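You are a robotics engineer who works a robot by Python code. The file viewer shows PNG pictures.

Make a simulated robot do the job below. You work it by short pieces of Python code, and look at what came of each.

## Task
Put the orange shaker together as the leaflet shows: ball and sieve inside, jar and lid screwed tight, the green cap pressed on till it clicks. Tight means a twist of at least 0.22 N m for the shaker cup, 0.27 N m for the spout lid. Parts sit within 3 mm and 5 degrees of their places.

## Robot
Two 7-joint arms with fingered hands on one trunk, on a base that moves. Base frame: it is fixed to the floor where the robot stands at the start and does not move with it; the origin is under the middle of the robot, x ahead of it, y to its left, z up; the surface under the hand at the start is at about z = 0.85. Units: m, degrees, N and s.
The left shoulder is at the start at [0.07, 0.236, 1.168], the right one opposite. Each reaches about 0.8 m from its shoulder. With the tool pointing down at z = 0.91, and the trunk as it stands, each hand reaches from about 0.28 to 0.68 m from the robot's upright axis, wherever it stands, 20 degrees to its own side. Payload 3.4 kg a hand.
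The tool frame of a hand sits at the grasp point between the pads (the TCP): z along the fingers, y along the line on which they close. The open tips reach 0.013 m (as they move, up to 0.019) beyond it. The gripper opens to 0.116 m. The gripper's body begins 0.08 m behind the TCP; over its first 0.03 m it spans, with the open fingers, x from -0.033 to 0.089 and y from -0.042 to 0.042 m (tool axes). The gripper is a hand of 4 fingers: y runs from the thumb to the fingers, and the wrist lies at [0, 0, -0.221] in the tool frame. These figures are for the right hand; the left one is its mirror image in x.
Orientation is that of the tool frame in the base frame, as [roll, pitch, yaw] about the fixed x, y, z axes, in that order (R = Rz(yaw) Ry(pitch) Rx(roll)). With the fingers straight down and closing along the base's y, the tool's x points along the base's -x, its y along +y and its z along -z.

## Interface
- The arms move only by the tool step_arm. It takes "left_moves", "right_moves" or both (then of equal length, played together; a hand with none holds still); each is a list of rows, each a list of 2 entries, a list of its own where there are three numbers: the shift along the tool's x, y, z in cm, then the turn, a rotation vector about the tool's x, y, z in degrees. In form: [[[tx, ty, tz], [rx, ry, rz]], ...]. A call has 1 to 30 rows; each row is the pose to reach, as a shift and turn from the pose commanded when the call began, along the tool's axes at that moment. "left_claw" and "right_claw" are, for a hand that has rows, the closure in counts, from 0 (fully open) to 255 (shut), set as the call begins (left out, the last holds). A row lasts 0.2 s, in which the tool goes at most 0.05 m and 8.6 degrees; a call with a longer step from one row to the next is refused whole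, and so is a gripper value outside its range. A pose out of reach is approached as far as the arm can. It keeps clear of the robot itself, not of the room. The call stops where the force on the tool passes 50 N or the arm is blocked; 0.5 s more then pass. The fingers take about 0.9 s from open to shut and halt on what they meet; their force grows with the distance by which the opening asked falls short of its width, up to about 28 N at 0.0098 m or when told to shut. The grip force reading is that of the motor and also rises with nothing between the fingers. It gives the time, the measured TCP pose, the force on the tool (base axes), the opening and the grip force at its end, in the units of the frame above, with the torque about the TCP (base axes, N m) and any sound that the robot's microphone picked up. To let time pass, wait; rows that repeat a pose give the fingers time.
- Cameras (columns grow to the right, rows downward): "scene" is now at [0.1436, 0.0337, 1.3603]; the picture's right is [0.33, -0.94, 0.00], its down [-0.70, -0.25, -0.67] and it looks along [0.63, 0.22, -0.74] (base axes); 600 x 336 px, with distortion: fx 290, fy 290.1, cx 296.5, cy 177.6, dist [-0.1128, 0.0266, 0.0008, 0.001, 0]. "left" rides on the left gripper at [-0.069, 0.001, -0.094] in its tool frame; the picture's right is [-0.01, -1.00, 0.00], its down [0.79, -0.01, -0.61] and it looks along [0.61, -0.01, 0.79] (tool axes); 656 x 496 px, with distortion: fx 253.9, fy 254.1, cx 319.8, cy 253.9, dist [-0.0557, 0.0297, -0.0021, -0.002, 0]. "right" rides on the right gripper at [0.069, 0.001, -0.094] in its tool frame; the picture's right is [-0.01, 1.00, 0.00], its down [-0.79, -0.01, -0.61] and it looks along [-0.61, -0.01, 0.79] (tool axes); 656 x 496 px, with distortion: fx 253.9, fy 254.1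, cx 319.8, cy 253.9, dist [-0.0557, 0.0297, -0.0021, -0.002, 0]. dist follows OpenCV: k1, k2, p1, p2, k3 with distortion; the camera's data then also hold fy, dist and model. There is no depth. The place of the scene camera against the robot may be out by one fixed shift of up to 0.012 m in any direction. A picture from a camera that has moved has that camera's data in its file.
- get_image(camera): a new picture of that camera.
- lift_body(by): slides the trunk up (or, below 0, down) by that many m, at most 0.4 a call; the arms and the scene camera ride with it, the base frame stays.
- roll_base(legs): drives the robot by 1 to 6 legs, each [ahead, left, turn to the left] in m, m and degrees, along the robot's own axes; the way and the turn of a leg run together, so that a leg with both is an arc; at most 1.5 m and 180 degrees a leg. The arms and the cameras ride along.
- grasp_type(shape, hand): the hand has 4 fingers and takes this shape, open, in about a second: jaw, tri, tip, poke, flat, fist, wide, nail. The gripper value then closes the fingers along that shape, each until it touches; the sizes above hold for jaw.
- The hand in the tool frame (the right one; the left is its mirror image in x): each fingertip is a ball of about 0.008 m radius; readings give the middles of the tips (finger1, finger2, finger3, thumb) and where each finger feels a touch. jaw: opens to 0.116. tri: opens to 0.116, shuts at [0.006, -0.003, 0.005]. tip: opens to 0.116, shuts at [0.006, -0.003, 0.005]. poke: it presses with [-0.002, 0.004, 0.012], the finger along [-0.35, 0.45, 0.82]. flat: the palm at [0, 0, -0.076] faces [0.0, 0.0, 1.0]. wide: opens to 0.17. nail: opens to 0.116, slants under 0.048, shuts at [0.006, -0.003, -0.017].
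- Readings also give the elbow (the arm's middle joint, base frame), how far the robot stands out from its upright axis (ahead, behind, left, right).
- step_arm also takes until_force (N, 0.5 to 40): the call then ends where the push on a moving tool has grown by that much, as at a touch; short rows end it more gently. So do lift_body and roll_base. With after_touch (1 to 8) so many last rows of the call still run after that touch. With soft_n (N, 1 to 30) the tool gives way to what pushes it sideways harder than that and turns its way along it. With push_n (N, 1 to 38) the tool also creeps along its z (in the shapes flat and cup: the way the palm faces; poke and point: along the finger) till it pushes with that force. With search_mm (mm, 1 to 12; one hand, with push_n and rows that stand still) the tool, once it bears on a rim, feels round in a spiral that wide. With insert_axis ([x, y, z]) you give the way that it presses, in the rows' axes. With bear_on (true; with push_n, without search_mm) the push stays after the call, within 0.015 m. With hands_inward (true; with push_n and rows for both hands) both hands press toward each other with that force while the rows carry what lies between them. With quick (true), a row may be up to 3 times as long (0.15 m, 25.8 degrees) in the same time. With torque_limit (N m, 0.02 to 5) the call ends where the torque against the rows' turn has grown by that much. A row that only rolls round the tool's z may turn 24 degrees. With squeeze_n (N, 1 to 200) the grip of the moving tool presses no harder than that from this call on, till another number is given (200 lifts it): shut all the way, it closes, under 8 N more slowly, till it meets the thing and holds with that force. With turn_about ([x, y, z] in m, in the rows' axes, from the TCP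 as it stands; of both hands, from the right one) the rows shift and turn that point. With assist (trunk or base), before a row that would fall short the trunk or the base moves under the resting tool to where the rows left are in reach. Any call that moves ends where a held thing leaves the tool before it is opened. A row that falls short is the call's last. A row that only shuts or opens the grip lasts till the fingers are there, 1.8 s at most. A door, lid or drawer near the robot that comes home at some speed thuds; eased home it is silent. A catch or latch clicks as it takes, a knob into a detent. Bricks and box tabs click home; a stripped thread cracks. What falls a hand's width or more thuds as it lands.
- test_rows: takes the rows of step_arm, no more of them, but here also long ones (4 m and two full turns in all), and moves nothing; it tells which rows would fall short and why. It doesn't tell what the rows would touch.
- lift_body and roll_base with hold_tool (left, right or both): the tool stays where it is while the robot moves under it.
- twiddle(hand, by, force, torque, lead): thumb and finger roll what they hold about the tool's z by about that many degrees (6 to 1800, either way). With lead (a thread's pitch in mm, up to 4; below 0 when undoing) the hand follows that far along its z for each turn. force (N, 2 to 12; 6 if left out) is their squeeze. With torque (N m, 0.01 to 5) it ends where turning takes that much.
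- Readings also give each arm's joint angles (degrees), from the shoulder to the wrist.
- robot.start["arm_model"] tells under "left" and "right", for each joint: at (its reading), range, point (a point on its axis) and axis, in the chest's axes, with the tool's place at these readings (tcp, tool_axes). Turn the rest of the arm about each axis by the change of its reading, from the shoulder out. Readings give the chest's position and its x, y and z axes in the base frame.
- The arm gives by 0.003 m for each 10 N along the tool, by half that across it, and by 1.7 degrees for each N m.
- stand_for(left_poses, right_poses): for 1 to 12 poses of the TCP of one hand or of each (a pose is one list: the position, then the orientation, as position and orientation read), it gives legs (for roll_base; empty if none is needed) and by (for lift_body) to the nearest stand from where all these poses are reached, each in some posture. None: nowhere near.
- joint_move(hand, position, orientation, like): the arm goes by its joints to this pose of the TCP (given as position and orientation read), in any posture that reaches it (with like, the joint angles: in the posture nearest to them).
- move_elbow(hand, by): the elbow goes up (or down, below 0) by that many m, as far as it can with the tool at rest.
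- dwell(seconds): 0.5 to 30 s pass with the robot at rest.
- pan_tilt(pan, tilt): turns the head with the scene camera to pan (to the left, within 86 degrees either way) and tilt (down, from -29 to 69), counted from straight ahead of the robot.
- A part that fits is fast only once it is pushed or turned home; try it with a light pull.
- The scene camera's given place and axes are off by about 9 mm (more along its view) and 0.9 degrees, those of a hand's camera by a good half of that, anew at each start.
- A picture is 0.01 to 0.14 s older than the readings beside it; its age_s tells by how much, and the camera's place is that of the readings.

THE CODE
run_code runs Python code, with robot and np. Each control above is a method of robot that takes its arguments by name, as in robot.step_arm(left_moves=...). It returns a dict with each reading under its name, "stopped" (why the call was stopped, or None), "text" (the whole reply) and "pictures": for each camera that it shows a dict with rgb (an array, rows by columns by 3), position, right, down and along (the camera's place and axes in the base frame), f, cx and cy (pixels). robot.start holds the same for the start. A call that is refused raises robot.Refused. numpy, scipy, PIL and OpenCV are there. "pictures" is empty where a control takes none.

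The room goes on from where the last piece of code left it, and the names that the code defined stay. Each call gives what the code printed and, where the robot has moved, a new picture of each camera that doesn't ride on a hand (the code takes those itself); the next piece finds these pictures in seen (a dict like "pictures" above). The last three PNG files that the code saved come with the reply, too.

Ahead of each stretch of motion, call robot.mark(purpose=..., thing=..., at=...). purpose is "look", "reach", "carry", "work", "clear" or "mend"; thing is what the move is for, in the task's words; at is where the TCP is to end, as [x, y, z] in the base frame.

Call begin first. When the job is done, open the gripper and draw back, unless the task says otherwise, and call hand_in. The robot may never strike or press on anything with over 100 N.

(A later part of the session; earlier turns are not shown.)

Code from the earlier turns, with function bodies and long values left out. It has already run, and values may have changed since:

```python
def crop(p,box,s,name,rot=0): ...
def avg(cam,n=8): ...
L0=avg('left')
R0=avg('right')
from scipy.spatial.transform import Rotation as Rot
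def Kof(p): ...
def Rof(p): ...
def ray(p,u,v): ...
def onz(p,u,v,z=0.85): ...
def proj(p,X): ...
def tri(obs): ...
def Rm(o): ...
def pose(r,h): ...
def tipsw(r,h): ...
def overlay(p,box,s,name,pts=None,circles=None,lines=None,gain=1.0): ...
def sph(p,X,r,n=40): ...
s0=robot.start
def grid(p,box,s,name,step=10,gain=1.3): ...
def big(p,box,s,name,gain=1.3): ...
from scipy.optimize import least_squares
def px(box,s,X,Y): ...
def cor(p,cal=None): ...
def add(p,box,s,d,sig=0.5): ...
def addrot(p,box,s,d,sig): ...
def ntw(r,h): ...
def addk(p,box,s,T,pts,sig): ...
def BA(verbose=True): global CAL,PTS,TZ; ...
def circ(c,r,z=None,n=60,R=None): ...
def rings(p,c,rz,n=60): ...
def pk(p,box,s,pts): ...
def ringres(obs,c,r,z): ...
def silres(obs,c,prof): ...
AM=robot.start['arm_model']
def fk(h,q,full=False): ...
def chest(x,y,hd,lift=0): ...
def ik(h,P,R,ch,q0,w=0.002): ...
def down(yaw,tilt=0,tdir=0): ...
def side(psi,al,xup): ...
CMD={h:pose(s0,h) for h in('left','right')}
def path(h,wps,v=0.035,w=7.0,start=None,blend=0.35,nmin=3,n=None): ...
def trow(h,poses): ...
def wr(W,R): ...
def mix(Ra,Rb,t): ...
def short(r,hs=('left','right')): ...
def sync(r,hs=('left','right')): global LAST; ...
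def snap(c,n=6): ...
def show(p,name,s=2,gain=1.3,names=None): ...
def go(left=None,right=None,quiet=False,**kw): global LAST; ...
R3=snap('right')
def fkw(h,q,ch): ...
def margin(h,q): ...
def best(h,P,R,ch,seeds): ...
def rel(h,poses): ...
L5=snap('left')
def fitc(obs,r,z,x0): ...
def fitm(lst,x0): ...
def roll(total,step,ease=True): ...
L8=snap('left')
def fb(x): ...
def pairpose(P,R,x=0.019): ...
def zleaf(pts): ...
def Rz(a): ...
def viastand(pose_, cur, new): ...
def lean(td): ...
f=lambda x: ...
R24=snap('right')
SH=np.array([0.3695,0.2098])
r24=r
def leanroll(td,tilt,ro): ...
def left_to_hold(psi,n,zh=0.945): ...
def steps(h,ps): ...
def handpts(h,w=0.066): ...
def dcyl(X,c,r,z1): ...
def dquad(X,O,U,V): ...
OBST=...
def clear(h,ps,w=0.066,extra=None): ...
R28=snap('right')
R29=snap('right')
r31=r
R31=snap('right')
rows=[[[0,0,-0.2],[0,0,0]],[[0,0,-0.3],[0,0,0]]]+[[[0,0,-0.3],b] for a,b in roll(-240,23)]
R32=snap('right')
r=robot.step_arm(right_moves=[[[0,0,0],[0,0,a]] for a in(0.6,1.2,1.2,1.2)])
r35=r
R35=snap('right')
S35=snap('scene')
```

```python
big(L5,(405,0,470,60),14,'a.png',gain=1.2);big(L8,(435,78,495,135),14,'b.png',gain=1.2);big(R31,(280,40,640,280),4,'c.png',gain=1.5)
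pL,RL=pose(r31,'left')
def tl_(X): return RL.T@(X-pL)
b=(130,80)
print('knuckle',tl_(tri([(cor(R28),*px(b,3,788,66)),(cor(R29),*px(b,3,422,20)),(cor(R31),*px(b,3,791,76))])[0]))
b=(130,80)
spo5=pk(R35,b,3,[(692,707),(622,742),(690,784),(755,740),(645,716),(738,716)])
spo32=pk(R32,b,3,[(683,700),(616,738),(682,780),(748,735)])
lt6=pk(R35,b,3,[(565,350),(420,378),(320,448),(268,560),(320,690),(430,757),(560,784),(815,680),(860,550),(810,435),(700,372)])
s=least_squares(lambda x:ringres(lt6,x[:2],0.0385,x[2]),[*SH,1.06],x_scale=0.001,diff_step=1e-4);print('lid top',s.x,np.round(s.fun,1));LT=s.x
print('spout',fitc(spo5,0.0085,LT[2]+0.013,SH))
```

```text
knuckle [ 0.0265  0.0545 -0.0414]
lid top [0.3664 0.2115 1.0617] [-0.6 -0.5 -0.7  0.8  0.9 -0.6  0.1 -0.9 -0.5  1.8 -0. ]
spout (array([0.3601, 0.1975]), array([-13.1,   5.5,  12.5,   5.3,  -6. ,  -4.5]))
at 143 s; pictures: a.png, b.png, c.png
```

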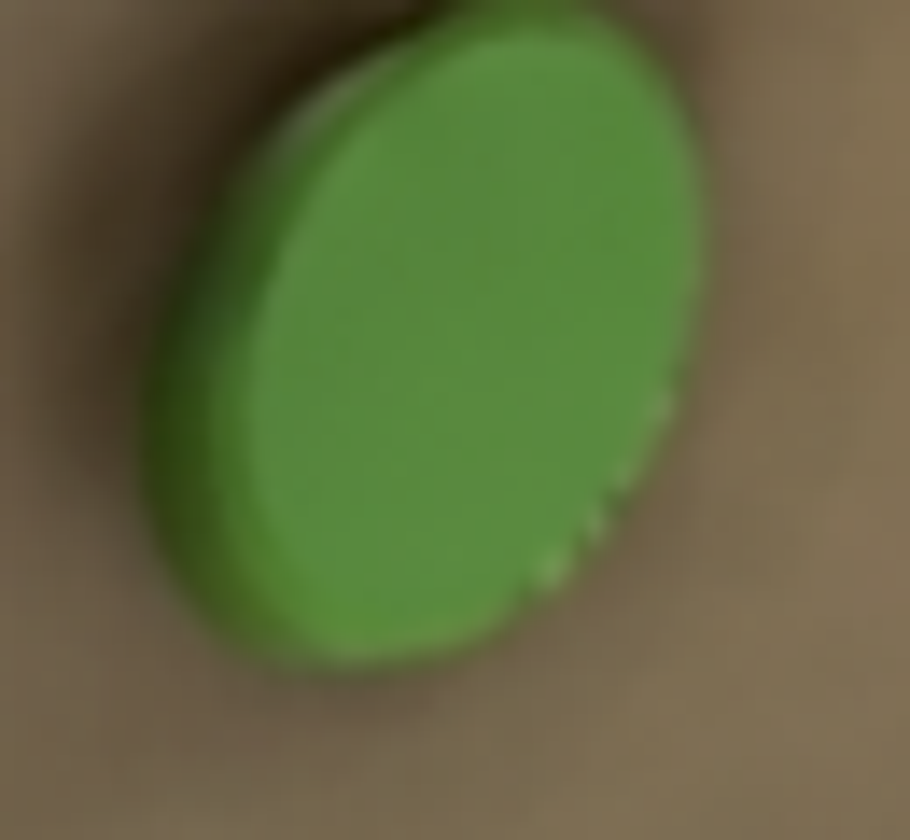

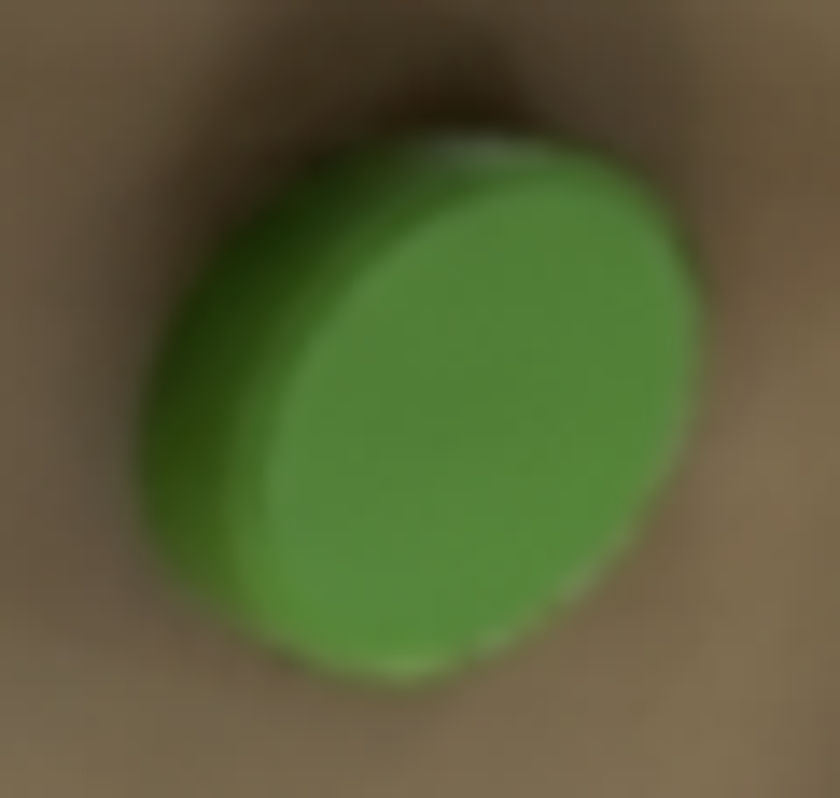

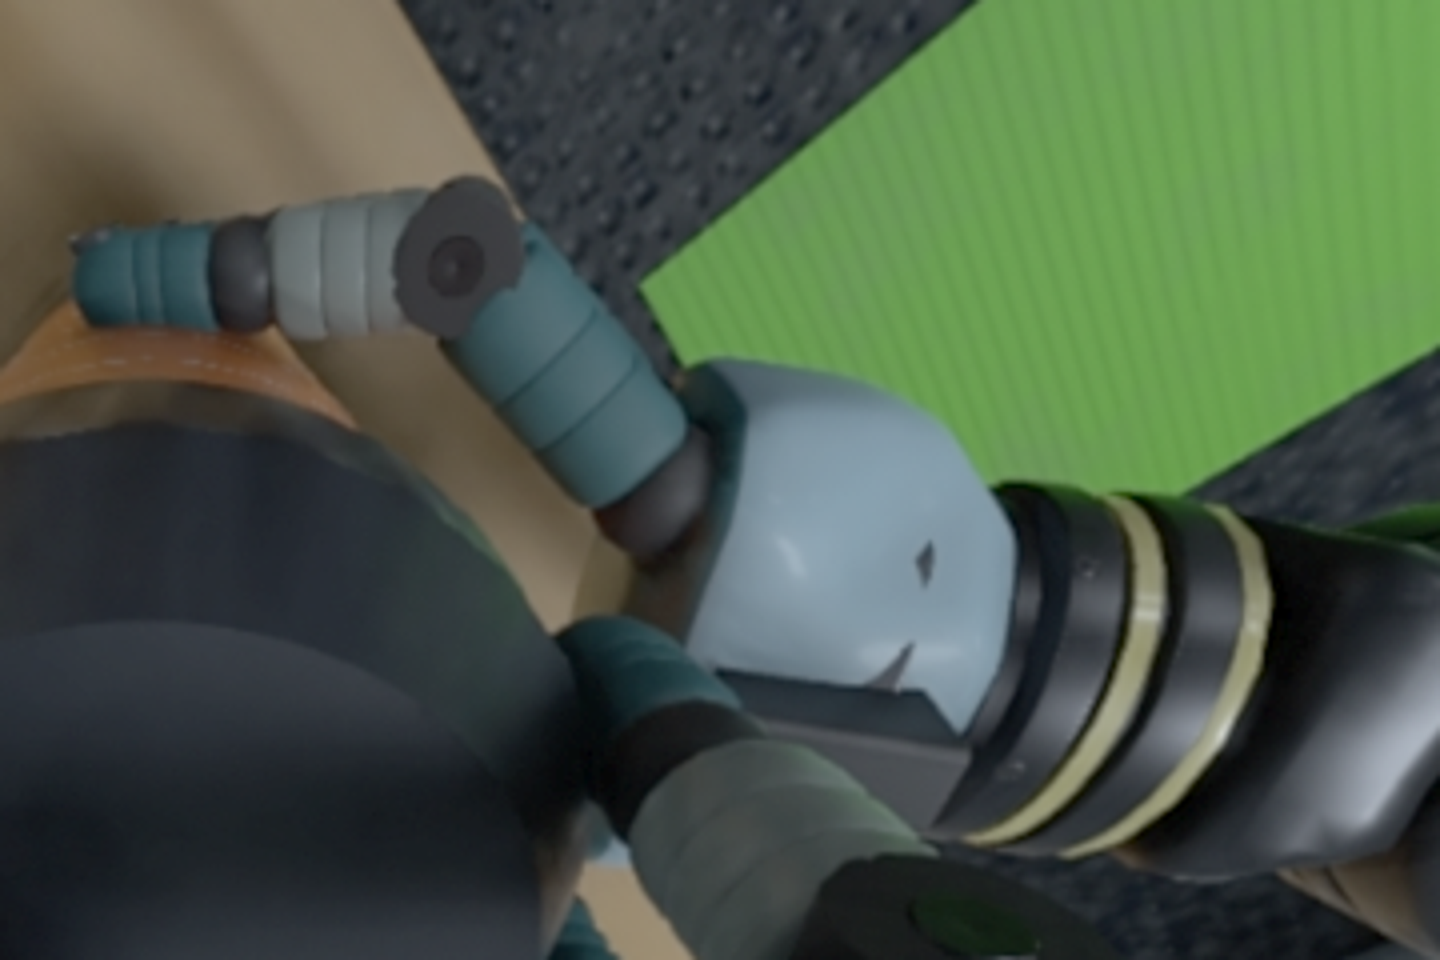

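```python
q=cor(R35);g=onz(q,*px((130,80),3,690,745),LT[2]+0.013);SP=fitc(spo5,0.0085,LT[2]+0.013,g[:2]);print('spout',SP,'offset from lid centre',SP[0]-LT[:2],np.linalg.norm(SP[0]-LT[:2]));SPT=np.array([*SP[0],LT[2]+0.013])
ct=pk(L8,(435,78),14,[(705,340),(680,470),(570,620),(410,690),(660,200)])+pk(L5,(405,0),14,[(708,230),(660,450),(520,620),(370,675),(660,70)])
cb_=pk(L8,(435,78),14,[(135,460),(170,320),(280,190),(440,128)])+pk(L5,(405,0),14,[(137,430),(180,260),(290,110),(180,600)])
ct+=pk(L0,(400,30),5,[(1040,200),(1000,270),(900,332)]);cb_+=pk(L0,(400,30),5,[(805,285),(840,215),(920,162)])
ct+=pk(R3,(250,60),6,[(207,245),(278,321),(342,245)]);cb_+=pk(R3,(250,60),6,[(272,160)])
s=least_squares(lambda x:np.r_[ringres(ct,x[:2],x[2]-0.0005,x[3]-0.0005),ringres(cb_,x[:2],x[2],TZ)],[0.408,0.082,0.015,0.864],x_scale=0.001,diff_step=1e-4);print('cap',s.x,np.round(s.fun,1));CAP=s.x
SH=np.array([0.3675,0.211])
def handpts(h,w=0.066):
    sg=1 if h=='right' else -1;P=[];ky=0.045+0.2*w
    for x in(-0.019,0.019):
        for s_ in(-1,1):
            for t,r_ in[(0,0.008),(0.33,0.009),(0.66,0.01),(1,0.0125)]: P.append([x,s_*(w+(ky-w)*t),0.005-0.046*t,r_])
            for t in(0.5,1): P.append([x,s_*(ky+(0.028-ky)*t),-0.041-0.037*t,0.012])
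            P.append([x,s_*0.028,-0.095,0.016])
    P+=[[sg*0.073,0,-0.098,0.022],[sg*0.05,0,-0.11,0.015],[0,0,-0.11,0.034],[0,0,-0.14,0.036],[0,0,-0.17,0.04],[0,0,-0.221,0.055],[-sg*0.042,0,-0.088,0.012],[-sg*0.042,0,-0.108,0.012]]
    return np.array(P)
pL,RL=pose(r35,'left');HL=handpts('left',0.045);HLw=pL+HL[:,:3]@RL.T
OBST['cup']=lambda X:np.minimum(dcyl(X,SH,0.044,1.075),np.maximum(dcyl(X,SH,0.049,1.06),1.03-X[:,2]))
OBST['lhand']=lambda X:(np.linalg.norm(X[:,None]-HLw[None],axis=2)-HL[:,3]).min(1)
res=[]
for px_ in(0.0,0.019,-0.019):
  for yaw in range(30,131,10):
    for tilt,td in[(0,0)]+[(t,d) for t in(10,20) for d in range(-180,180,45)]:
        R=down(yaw,tilt,td);P=np.array([CAP[0],CAP[1],TZ+0.0095])-R@[px_,0,0.005]
        H=handpts('right',0.03);low=(P[2]+H[:,:3]@R[2]-H[:,3]).min()-TZ
        if low<0.001: continue
        c=clear('right',[(P-R[:,2]*d,R) for d in(0,0.03,0.06,0.1,0.14)],0.03)
        res.append((min(v[0] for v in c.values()),px_,yaw,tilt,td,{k:v[0] for k,v in c.items() if v[0]<0.04}))
res.sort(key=lambda a:-a[0])
for a in res[:8]: print(a)
print()
for a in [a for a in res if a[3]==0][:8]: print(a)
print([a for a in res if a[1]==0][:2])
```

```text
spout (array([0.3518, 0.1998]), array([-0.6,  0.2, -0.2,  0.4,  0.4, -0. ])) offset from lid centre [-0.0146 -0.0117] 0.01870985145363636
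cap [0.4079 0.0819 0.0151 0.8654] [-0.   0.5  0.9  0.8 -0.1  0.1 -0.1 -0.6  0.1  0.5 -1.4 -0.5  0.6  0.7  1.6  0.2 -0.6 -0.4 -0.5 -0.1 -0.2  0.2  0.5 -1.   0.9  0.6 -0.9 -1.9]
(0.013, -0.019, 70, 0, 0, {'cup': 0.013, 'pleaf': 0.016, 'pu2': 0.017, 'lhand': 0.033})
(0.011, -0.019, 60, 0, 0, {'cup': 0.011, 'pleaf': 0.015, 'pu2': 0.021, 'lhand': 0.037})
(0.007, -0.019, 50, 0, 0, {'cup': 0.011, 'pleaf': 0.007, 'pu2': 0.028})
(0.002, 0.0, 70, 0, 0, {'cup': 0.018, 'pleaf': 0.002, 'pu2': 0.035})
(-0.001, -0.019, 40, 0, 0, {'cup': 0.014, 'pleaf': -0.001, 'pu2': 0.035})
(-0.003, 0.0, 40, 0, 0, {'cup': 0.019, 'pleaf': -0.003})
(-0.003, 0.0, 60, 0, 0, {'cup': 0.026, 'pleaf': -0.003})
(-0.003, 0.0, 80, 0, 0, {'cup': 0.007, 'pleaf': -0.003, 'pu2': 0.029})

(0.013, -0.019, 70, 0, 0, {'cup': 0.013, 'pleaf': 0.016, 'pu2': 0.017, 'lhand': 0.033})
(0.011, -0.019, 60, 0, 0, {'cup': 0.011, 'pleaf': 0.015, 'pu2': 0.021, 'lhand': 0.037})
(0.007, -0.019, 50, 0, 0, {'cup': 0.011, 'pleaf': 0.007, 'pu2': 0.028})
(0.002, 0.0, 70, 0, 0, {'cup': 0.018, 'pleaf': 0.002, 'pu2': 0.035})
(-0.001, -0.019, 40, 0, 0, {'cup': 0.014, 'pleaf': -0.001, 'pu2': 0.035})
(-0.003, 0.0, 40, 0, 0, {'cup': 0.019, 'pleaf': -0.003})
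(-0.003, 0.0, 60, 0, 0, {'cup': 0.026, 'pleaf': -0.003})
(-0.003, 0.0, 80, 0, 0, {'cup': 0.007, 'pleaf': -0.003, 'pu2': 0.029})
[(0.002, 0.0, 70, 0, 0, {'cup': 0.018, 'pleaf': 0.002, 'pu2': 0.035}), (-0.003, 0.0, 40, 0, 0, {'cup': 0.019, 'pleaf': -0.003})]
at 143 s; pictures: none, as the robot has not moved
```

```python
def minclr(P,R,w=0.031):
    H=handpts('right',w);X=np.array(P)+H[:,:3]@R.T
    return {k:float((f(X)-H[:,3]).min()) for k,f in OBST.items() if k in('cup','pleaf','pu2','lhand')}
for yaw in(60,65,70,75):
  for tl in(0,4,8):
    R=down(yaw,tl,yaw);P=np.array([CAP[0],CAP[1],TZ+0.0097])-R@[-0.019,0,0.005]
    print(yaw,tl,{k:round(v,3) for k,v in minclr(P,R).items()})
Rg=down(68);Pg=np.array([CAP[0],CAP[1],TZ+0.0097])-Rg@[-0.019,0,0.005];print(Pg)
for z in np.arange(0.88,1.12,0.02):
    bst=max(((min(minclr(Pg*[1,1,0]+[dx,dy,z],Rg).values())-0.25*np.hypot(dx,dy),dx,dy) for dx in np.arange(-0.02,0.0251,0.005) for dy in np.arange(-0.015,0.0251,0.005)))
    print(round(z,2),np.round(bst[1:],3),{k:round(v,3) for k,v in minclr(Pg*[1,1,0]+[bst[1],bst[2],z],Rg).items()},'straight',round(min(minclr(Pg*[1,1,0]+[0,0,z],Rg).values()),3))
```

```text
60 0 {'cup': 0.016, 'pleaf': 0.018, 'pu2': 0.021, 'lhand': 0.049}
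60 4 {'cup': 0.018, 'pleaf': 0.013, 'pu2': 0.023, 'lhand': 0.049}
60 8 {'cup': 0.021, 'pleaf': 0.009, 'pu2': 0.024, 'lhand': 0.049}
65 0 {'cup': 0.017, 'pleaf': 0.017, 'pu2': 0.019, 'lhand': 0.047}
65 4 {'cup': 0.02, 'pleaf': 0.011, 'pu2': 0.02, 'lhand': 0.047}
65 8 {'cup': 0.023, 'pleaf': 0.007, 'pu2': 0.022, 'lhand': 0.048}
70 0 {'cup': 0.018, 'pleaf': 0.016, 'pu2': 0.017, 'lhand': 0.044}
70 4 {'cup': 0.019, 'pleaf': 0.01, 'pu2': 0.018, 'lhand': 0.047}
70 8 {'cup': 0.022, 'pleaf': 0.005, 'pu2': 0.019, 'lhand': 0.048}
75 0 {'cup': 0.01, 'pleaf': 0.015, 'pu2': 0.015, 'lhand': 0.039}
75 4 {'cup': 0.012, 'pleaf': 0.009, 'pu2': 0.016, 'lhand': 0.045}
75 8 {'cup': 0.016, 'pleaf': 0.003, 'pu2': 0.018, 'lhand': 0.049}
[0.415  0.0995 0.8652]
0.88 [0. 0.] {'cup': 0.019, 'pleaf': 0.019, 'pu2': 0.021, 'lhand': 0.043} straight 0.019
0.9 [0.005 0.   ] {'cup': 0.019, 'pleaf': 0.022, 'pu2': 0.024, 'lhand': 0.041} straight 0.016
0.92 [0.005 0.   ] {'cup': 0.019, 'pleaf': 0.024, 'pu2': 0.039, 'lhand': 0.037} straight 0.016
0.94 [ 0.005 -0.005] {'cup': 0.023, 'pleaf': 0.021, 'pu2': 0.059, 'lhand': 0.043} straight 0.016
0.96 [ 0.005 -0.005] {'cup': 0.019, 'pleaf': 0.019, 'pu2': 0.077, 'lhand': 0.051} straight 0.016
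0.98 [ 0.01  -0.005] {'cup': 0.02, 'pleaf': 0.019, 'pu2': 0.095, 'lhand': 0.064} straight 0.014
1.0 [-0.015 -0.005] {'cup': 0.018, 'pleaf': 0.019, 'pu2': 0.12, 'lhand': 0.057} straight 0.014
1.02 [-0.02 -0.01] {'cup': 0.024, 'pleaf': 0.025, 'pu2': 0.141, 'lhand': 0.069} straight 0.014
1.04 [-0.02  -0.015] {'cup': 0.034, 'pleaf': 0.031, 'pu2': 0.161, 'lhand': 0.085} straight 0.019
1.06 [-0.02  -0.015] {'cup': 0.038, 'pleaf': 0.041, 'pu2': 0.18, 'lhand': 0.1} straight 0.026
1.08 [-0.01  -0.015] {'cup': 0.044, 'pleaf': 0.042, 'pu2': 0.197, 'lhand': 0.12} straight 0.032
1.1 [-0.01  -0.015] {'cup': 0.05, 'pleaf': 0.052, 'pu2': 0.217, 'lhand': 0.137} straight 0.039
1.12 [-0.01  -0.015] {'cup': 0.06, 'pleaf': 0.062, 'pu2': 0.236, 'lhand': 0.154} straight 0.05
at 143 s; pictures: none, as the robot has not moved
```

```python
ch=(np.array(r35['chest position']),np.array(r35['chest axes']).T);qR=np.array(r35['right_joint angles'])
def armclr(pts):
    Sd,E,W=pts[1],pts[3],pts[5]
    return round(float(OBST['pleaf'](np.linspace(E,W,30)).min()),3),round(float(OBST['pleaf'](E[None])[0]),3),round(float(OBST['pleaf'](np.linspace(Sd,E,30)).min()),3)
def ikswivel(h,P,R,ch,q0,ez):
    c,Rc=ch;rg=np.array(AM[h]['range'])
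    def f(q):
        p,r,pts=fkw(h,q,ch);return np.r_[(p-P)*1000,np.degrees(Rot.from_matrix(r@R.T).as_rotvec())*3,(pts[3][2]-ez)*100]
    s=least_squares(f,np.clip(q0,rg[:,0]+2.1,rg[:,1]-2.1),bounds=(rg[:,0]+2,rg[:,1]-2));return s.x,np.linalg.norm(s.fun),fkw(h,s.x,ch)[2]
q,e,pts=ik('right',Pg,Rg,ch,qR,w=0.01);print('least change',np.round(q),pts[3],armclr(pts))
for ez in(1.05,1.1,1.15,1.18,1.21,1.24,1.27,1.30,1.33):
    q,e,pts=ikswivel('right',Pg,Rg,ch,qR,ez);print(ez,np.round(q),round(e,2),pts[3],armclr(pts))
# same swivel, with the hand high
for ez in(1.3,1.34,1.38,1.42,1.45):
    q,e,pts=ikswivel('right',Pg*[1,1,0]+[0,0,1.04],Rg,ch,qR,ez);q2,e2,p2=ik('right',Pg,Rg,ch,q,w=0.01);print('high',ez,np.round(q),round(e,2),'-> low',np.round(q2),p2[3],armclr(p2))
```

```text
least change [  82.   34. -117.  112. -109.   64.  -42.] [ 0.5071 -0.1555  1.2259] (0.055, 0.116, 0.116)
1.05 [  24.   29.  -54.  112. -143.  101.  -68.] 0.0 [ 0.3957 -0.2024  1.05  ] (0.047, 0.047, 0.047)
1.1 [  42.   37.  -73.  112. -130.   91.  -58.] 0.0 [ 0.4482 -0.2031  1.1   ] (0.027, 0.027, 0.027)
1.15 [  59.   39.  -91.  112. -121.   81.  -50.] 0.0 [ 0.4817 -0.191   1.15  ] (0.034, 0.039, 0.039)
1.18 [  69.   38. -102.  112. -116.   74.  -47.] 0.0 [ 0.4952 -0.1793  1.18  ] (0.044, 0.07, 0.07)
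1.21 [  78.   35. -112.  112. -112.   68.  -44.] 0.0 [ 0.5041 -0.1645  1.21  ] (0.052, 0.1, 0.1)
1.24 [  86.   32. -121.  112. -107.   61.  -41.] 0.0 [ 0.5086 -0.1467  1.24  ] (0.058, 0.131, 0.131)
1.27 [  94.   27. -130.  112. -103.   54.  -39.] 0.0 [ 0.508  -0.1254  1.27  ] (0.064, 0.16, 0.159)
1.3 [ 101.   21. -138.  112.  -98.   46.  -37.] 0.0 [ 0.5015 -0.1002  1.3   ] (0.071, 0.189, 0.187)
1.33 [ 107.   14. -145.  112.  -92.   37.  -36.] 0.15 [ 0.4877 -0.071   1.3285] (0.081, 0.218, 0.213)
high 1.3 [  99.   41. -101.  125.  -87.   82.  -45.] 0.0 -> low [  80.   35. -114.  112. -110.   66.  -43.] [ 0.5058 -0.16    1.2181] (0.054, 0.109, 0.109)
high 1.34 [ 110.   39. -112.  125.  -82.   74.  -45.] 0.0 -> low [  89.   30. -124.  112. -106.   59.  -40.] [ 0.509  -0.1392  1.2511] (0.061, 0.142, 0.141)
high 1.38 [ 121.   34. -122.  125.  -76.   66.  -47.] 0.0 -> low [  97.   25. -133.  112. -100.   50.  -38.] [ 0.5058 -0.1141  1.2841] (0.067, 0.174, 0.172)
high 1.42 [ 131.   28. -132.  125.  -68.   56.  -51.] 0.0 -> low [ 105.   17. -142.  112.  -94.   41.  -36.] [ 0.4943 -0.0834  1.3172] (0.077, 0.206, 0.203)
high 1.45 [ 138.   22. -139.  125.  -59.   49.  -55.] 0.0 -> low [ 107.   14. -145.  112.  -92.   37.  -36.] [ 0.4877 -0.0711  1.3285] (0.081, 0.218, 0.213)
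at 143 s; pictures: none, as the robot has not moved
```

```python
robot.mark(purpose='clear',thing='spout lid',at=[0.367,0.211,1.10])
sync(r35);p0,Rc=CMD['right']
r=go(right=[(p0,Rc)]+path('right',[(p0+[0,0,0.055],Rc)],v=0.025),right_claw=18);sync(r)
assert r['stopped'] is None
p0,Rc=CMD['right']
wp=[([0.378,0.18,1.115],down(5)),([0.402,0.105,1.105],down(60)),([0.412,0.096,1.04],down(68))]
pr=path('right',wp,v=0.03,w=8,blend=0.5);print(len(pr),clear('right',pr,0.04),trow('right',pr))
robot.mark(purpose='reach',thing='green cap',at=[*map(float,Pg)])
r=go(right=pr,right_claw=153);sync(r);r36=r
R36=snap('right');S36=snap('scene');show(R36,'a.png',gain=1.5)
```

```text
t 145.5 stopped: None | base [0.0535, 0.0021, 30.7] chest z 1.2709
right [0.3671, 0.2105, 1.098] [179.9, 0.1, -17.6] F [0.2, 0.1, 0.5] M [0.0, 0.01, 0.02] w 0.1079 gf 0.1 q [93.2, 16.0, -84.6, 104.6, -85.4, 95.2, 47.5] elb [0.4923, -0.0685, 1.2873]
   tips [[0.0189, 0.0623, 0.0047], [-0.0196, 0.0624, 0.0052], [-0.0185, -0.0628, 0.0054], [0.0188, -0.0611, 0.0034]]
  > left_touch: [[-0.0181, 0.0409, 0.0041], [0.0196, 0.0424, 0.0055], [0.0191, -0.0405, 0.0046], [-0.0178, -0.0373, 0.0042]]
  > right joints allow a turn about the tool's z of: [120.0, -220.0]
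14 {'cup': (0.011, 0), 'pleaf': (0.025, 13), 'oleaf': (0.195, 13), 'knob': (0.233, 0), 'pu1': (0.238, 0), 'pu2': (0.155, 13), 'pins': (0.187, 0), 'lhand': (0.077, 0)} every row is in reach
t 148.8 stopped: None | base [0.0535, 0.0021, 30.7] chest z 1.2724
right [0.4117, 0.0962, 1.0381] [-179.6, 0.0, 67.8] F [-0.4, -1.0, -0.6] M [-0.01, 0.02, -0.02] w 0.0466 gf 0.2 q [82.6, 42.9, -85.0, 126.2, -94.3, 93.0, -44.0] elb [0.5083, -0.1953, 1.2436]
   tips [[0.0188, 0.0312, 0.004], [-0.0194, 0.0306, 0.0051], [-0.0193, -0.0307, 0.005], [0.0174, -0.0308, 0.0038]]
  > left_touch: [[-0.0178, 0.0395, 0.0048], [0.0187, 0.0429, 0.0047], [0.0193, -0.0395, 0.0039], [-0.0179, -0.038, 0.0044]]
  > right joints allow a turn about the tool's z of: [220.0, -120.0]
at 149 s; pictures: scene, a.png
```

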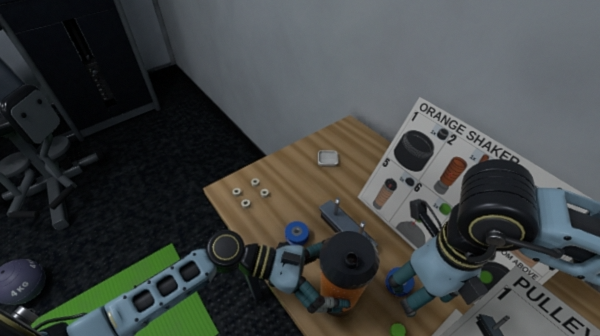

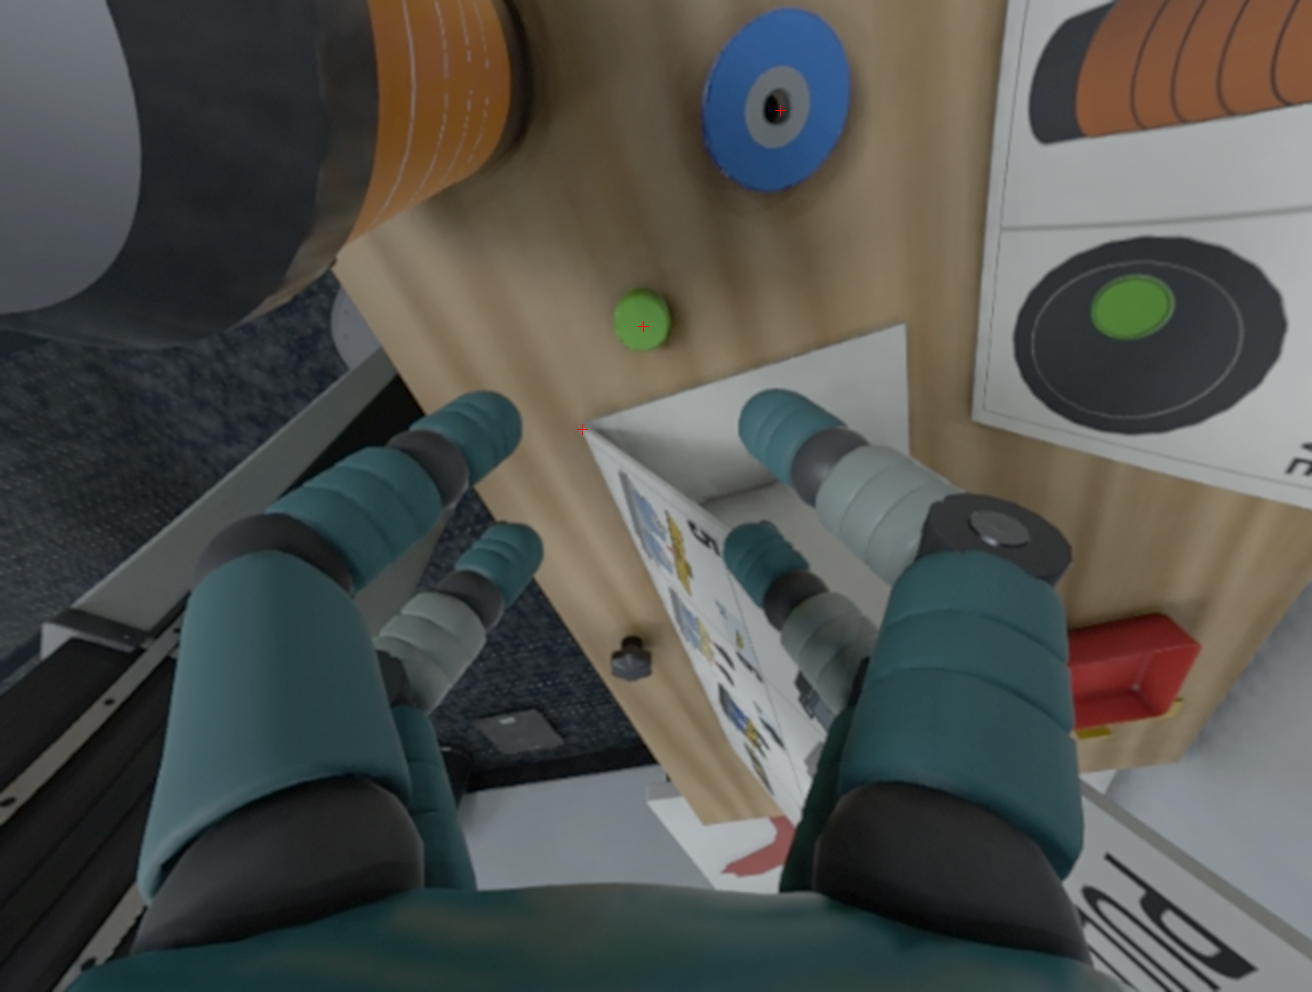

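```python
r=robot.move_elbow(hand='right',by=0.16);short(r,['right']);sync(r)
ch=(np.array(r['chest position']),np.array(r['chest axes']).T)
q2,e2,p2=ik('right',Pg,Rg,ch,np.array(r['right_joint angles']),w=0.01);print('predicted low',np.round(q2),p2[3],armclr(p2))
```

```text
t 150.3 stopped: None | base [0.0535, 0.0021, 30.7] chest z 1.2722
right [0.4126, 0.0973, 1.0386] [-179.7, -0.1, 67.8] F [-0.7, -0.5, -0.1] M [-0.02, -0.03, -0.04] w 0.0467 gf 0.1 q [128.5, 30.7, -129.7, 126.1, -70.6, 58.4, -48.8] elb [0.473, -0.1636, 1.4152]
   tips [[0.0188, 0.0312, 0.004], [-0.0194, 0.0306, 0.0051], [-0.0193, -0.0307, 0.005], [0.0174, -0.0308, 0.0038]]
  > left_touch: [[-0.018, 0.0416, 0.0052], [0.0194, 0.0421, 0.0054], [0.0193, -0.0395, 0.0044], [-0.0177, -0.0375, 0.0046]]
predicted low [ 103.   19. -140.  112.  -96.   43.  -37.] [ 0.4973 -0.0913  1.3095] (0.074, 0.199, 0.196)
at 150 s; pictures: scene
```

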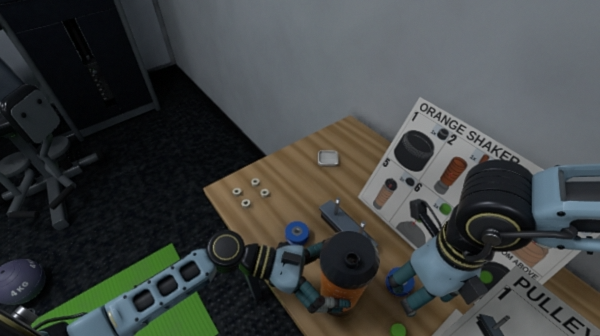

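```python
pr=path('right',[([Pg[0]+0.002,Pg[1]-0.001,0.97],Rg),([Pg[0]+0.001,Pg[1],0.893],Rg)],v=0.022);print(len(pr),clear('right',pr,0.031),trow('right',pr))
r=go(right=pr);sync(r);r37=r
ch=(np.array(r['chest position']),np.array(r['chest axes']).T);print(armclr(fkw('right',np.array(r['right_joint angles']),ch)[2]))
R37=snap('right');q=cor(R37)
overlay(R37,(220,150,420,320),6,'a.png',lines=[sph(q,X,0.008) for X in tipsw(r,'right')]+rings(R37,CAP,[(0.0151,TZ),(0.0146,0.865)],30),gain=1.6)
```

```text
9 {'cup': (0.015, 3), 'pleaf': (0.018, 2), 'oleaf': (0.127, 8), 'knob': (0.212, 8), 'pu1': (0.204, 8), 'pu2': (0.023, 8), 'pins': (0.11, 8), 'lhand': (0.035, 6)} every row is in reach
t 152.6 stopped: None | base [0.0535, 0.0021, 30.7] chest z 1.2691
right [0.4172, 0.0979, 0.8937] [179.5, 0.0, 68.0] F [0.1, 0.0, 0.8] M [-0.01, 0.03, -0.01] w 0.0467 gf 0.0 q [97.7, 30.1, -127.4, 117.0, -100.4, 57.6, -39.2] elb [0.5068, -0.1379, 1.2837]
   tips [[0.0188, 0.0312, 0.004], [-0.0194, 0.0306, 0.0051], [-0.0193, -0.0307, 0.005], [0.0174, -0.0308, 0.0038]]
  > left_touch: [[-0.018, 0.0402, 0.0049], [0.0197, 0.0417, 0.0055], [0.0185, -0.0403, 0.0039], [-0.0179, -0.0377, 0.0041]]
  > right joints allow a turn about the tool's z of: [220.0, -130.0]
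(0.078, 0.175, 0.173)
at 153 s; pictures: scene, a.png
```

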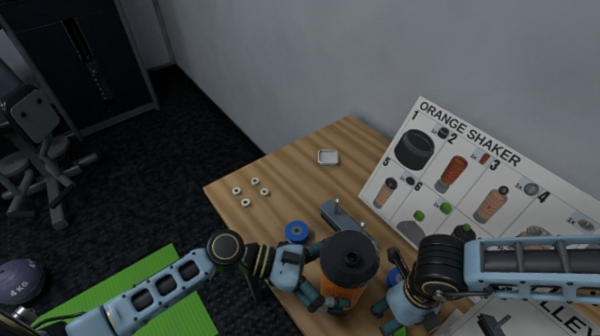

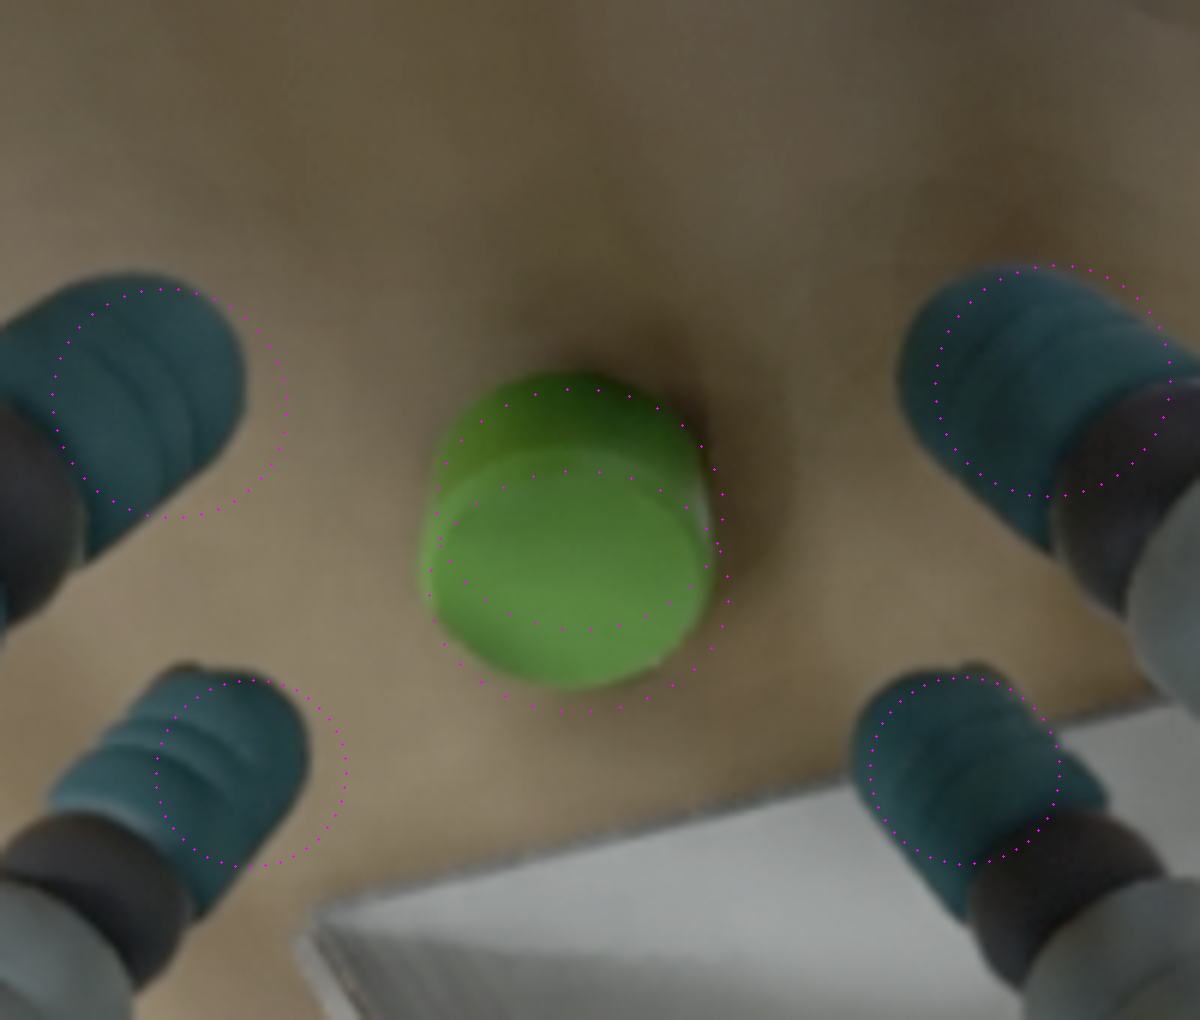

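```python
def mount(h,pic,r):
    p,R=pose(r,h);return R.T@(np.array(pic['position'])-p),R.T@Rof(pic)
for pic,rr in[(R0,s0),(R35,r35),(R37,r37),(R24,r24)]: print(mount('right',pic,rr)[0])
MP,MR=mount('right',R0,s0);MP=np.array([0.069,0.001,-0.094])
def toolpose(pic):
    R=Rof(pic)@MR.T;return np.array(pic['position'])-R@MP,R
def intool(pic):
    q=dict(pic);q['position']=MP.copy();q['right'],q['down'],q['along']=MR.T;return q
pn,Rn=toolpose(R37);print('tool now',pn,Rot.from_matrix(Rn).as_euler('xyz',degrees=True))
T37=intool(R37);q=cor(T37)
b=(220,150)
top=pk(T37,b,6,[(420,570),(450,640),(510,680),(570,690),(640,675),(695,625),(716,560)]);bot=pk(T37,b,6,[(570,370),(500,385),(450,430),(640,385),(690,425)])
zt=pn[2]-TZ
s=least_squares(lambda x:np.r_[ringres(top,x[:2],x[2]-0.0004,x[3]+0.0005),ringres(bot,x[:2],x[2],x[4]),(x[4]-zt)/0.001],[-0.019,0,0.015,zt-0.015,zt],x_scale=0.001,diff_step=None);print('cap in tool',s.x,np.round(s.fun,1),'table at',zt);CT=s.x
print('world',pn+Rn@[CT[0],CT[1],CT[4]])
overlay(R37,(220,150,420,320),6,'a.png',lines=[sph(q,X,0.008) for X in np.array([[0.019,0.0312,0.005],[-0.019,0.0312,0.005],[-0.019,-0.0312,0.005],[0.019,-0.0312,0.005]])]+rings(T37,CT,[(CT[2],CT[4]),(CT[2],CT[3])],30),gain=1.6)
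```

```text
[ 0.0693  0.0024 -0.0968]
[ 0.0696  0.0012 -0.0964]
[ 0.0689  0.0004 -0.0959]
[ 0.0678  0.0004 -0.0968]
tool now [0.4163 0.0983 0.8955] [179.7025  -0.0654  68.0174]
cap in tool [-0.0158 -0.0028  0.0146  0.03    0.045 ] [-0.2 -0.  -0.2 -0.1 -0.   0.6 -0.2  0.1  0.   0.4 -0.1 -0.2  0. ] table at 0.04502218093214161
world [0.4081 0.0846 0.8505]
at 153 s; pictures: a.png
```

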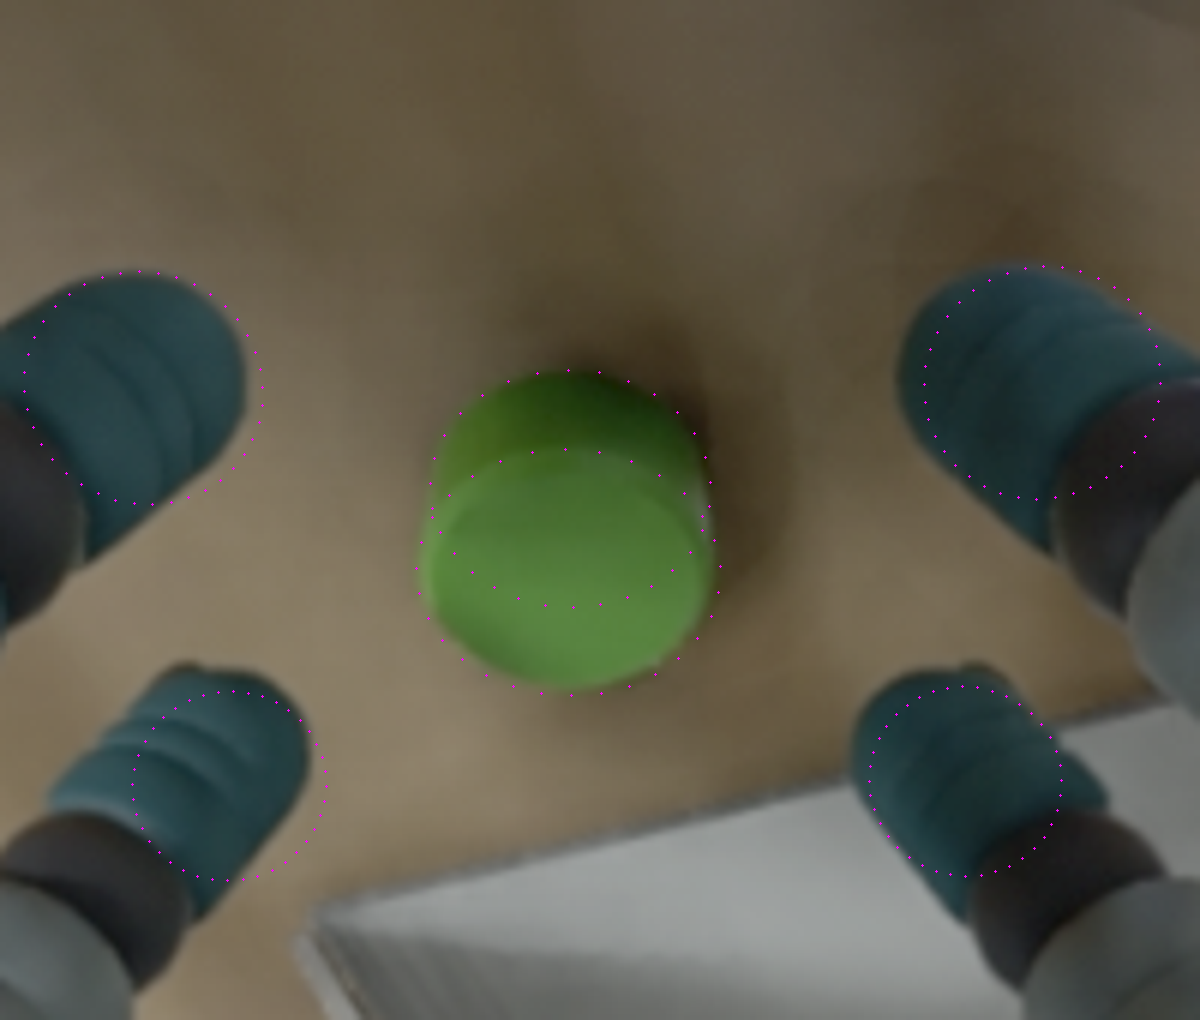

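```python
MP,MR=mount('right',R0,s0)
def toolpose(pic):
    R=Rof(pic)@MR.T;return np.array(pic['position'])-R@np.array([0.069,0.001,-0.0965]),R
pn,Rn=toolpose(R37);print('tool now',pn,r37['right_position'])
T37=intool(R37);q=cor(T37)
top=pk(T37,b,6,[(420,570),(450,640),(510,680),(570,690),(640,675),(695,625),(716,560)]);bot=pk(T37,b,6,[(570,370),(500,385),(450,430),(640,385),(690,425)])
zt=pn[2]-TZ
s=least_squares(lambda x:np.r_[ringres(top,x[:2],x[2]-0.0004,x[3]+0.0005),ringres(bot,x[:2],x[2],x[4]),(x[4]-zt)/0.001],[-0.019,0,0.015,zt-0.015,zt],x_scale=0.001);print('cap in tool',s.x,np.round(s.fun,1),'table at',zt);CT=s.x
print('world',pn+Rn@[CT[0],CT[1],CT[4]])
overlay(R37,(220,150,420,320),6,'a.png',lines=[sph(q,X,0.008) for X in np.array([[0.019,0.0312,0.005],[-0.019,0.0312,0.005],[-0.019,-0.0312,0.005],[0.019,-0.0312,0.005]])]+rings(T37,CT,[(CT[2],CT[4]),(CT[2],CT[3])],30),gain=1.6)
```

```text
tool now [0.4164 0.0983 0.893 ] [0.4172, 0.0979, 0.8937]
cap in tool [-0.0157 -0.0014  0.0146  0.0275  0.0425] [-0.2 -0.  -0.2 -0.1 -0.   0.6 -0.2  0.1  0.   0.4 -0.1 -0.2  0. ] table at 0.04252221627049957
world [0.4094 0.0843 0.8505]
at 153 s; pictures: a.png
```

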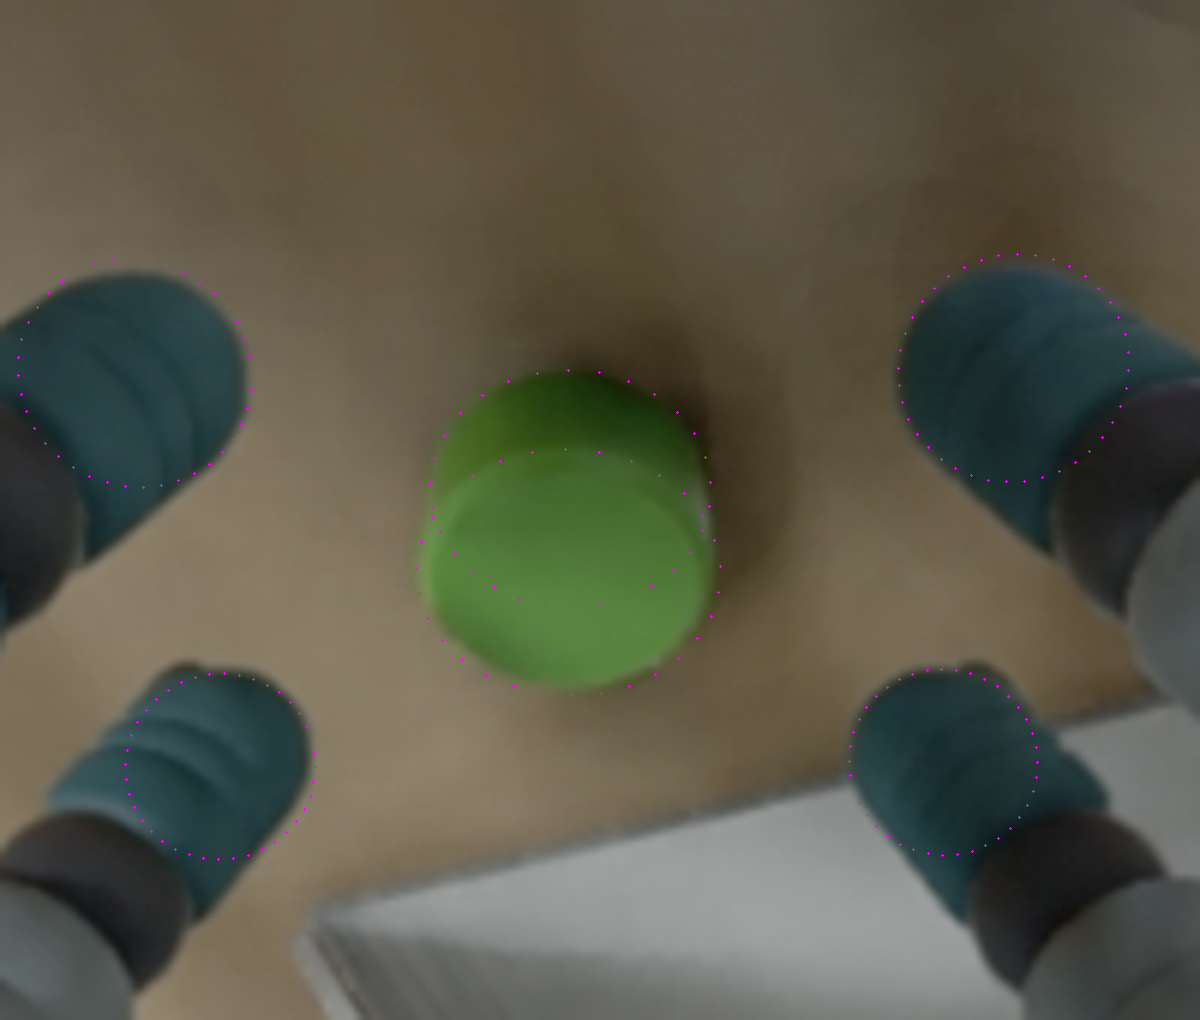

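```python
CMD['right']=(0.5*(pn+np.array(r37['right_position'])),CMD['right'][1]);p0,Rc=CMD['right']
tg=p0+Rg@[0.0028,-0.0014,0];tg[2]=0.8652
r=go(right=path('right',[(tg,Rg)],n=4)+[(tg,Rg)],right_claw=165);sync(r);r38=r
R38=snap('right');T38=intool(R38);q=cor(T38);pn,Rn=toolpose(R38);print(pn)
zt=pn[2]-TZ;w=r['right_grip_width']/2+0.008
overlay(R38,(220,180,420,350),6,'a.png',lines=[sph(q,X,0.008) for X in np.array([[-0.019,w,0.005],[-0.019,-w,0.005]])]+rings(T38,[-0.019,0],[(0.0146,zt),(0.0146,zt-0.015)],30),gain=1.6)
```

```text
t 153.9 stopped: None | base [0.0535, 0.0021, 30.7] chest z 1.2691
right [0.4159, 0.1018, 0.8659] [-180.0, -0.1, 68.0] F [-0.5, 0.1, -0.6] M [-0.02, 0.02, 0.01] w 0.0409 gf 0.1 q [93.5, 28.1, -128.4, 112.9, -103.2, 55.0, -39.1] elb [0.5083, -0.128, 1.2646]
   tips [[0.0188, 0.0276, 0.0042], [-0.0192, 0.0285, 0.0061], [-0.0191, -0.0279, 0.0048], [0.0176, -0.0287, 0.0046]]
  > left_touch: [[-0.0174, 0.0392, 0.0047], [0.0185, 0.042, 0.0045], [0.0192, -0.0397, 0.0042], [-0.0172, -0.0378, 0.0036]]
  > right joints allow a turn about the tool's z of: [220.0, -130.0]
[0.4169 0.1027 0.8646]
at 154 s; pictures: scene, a.png
```

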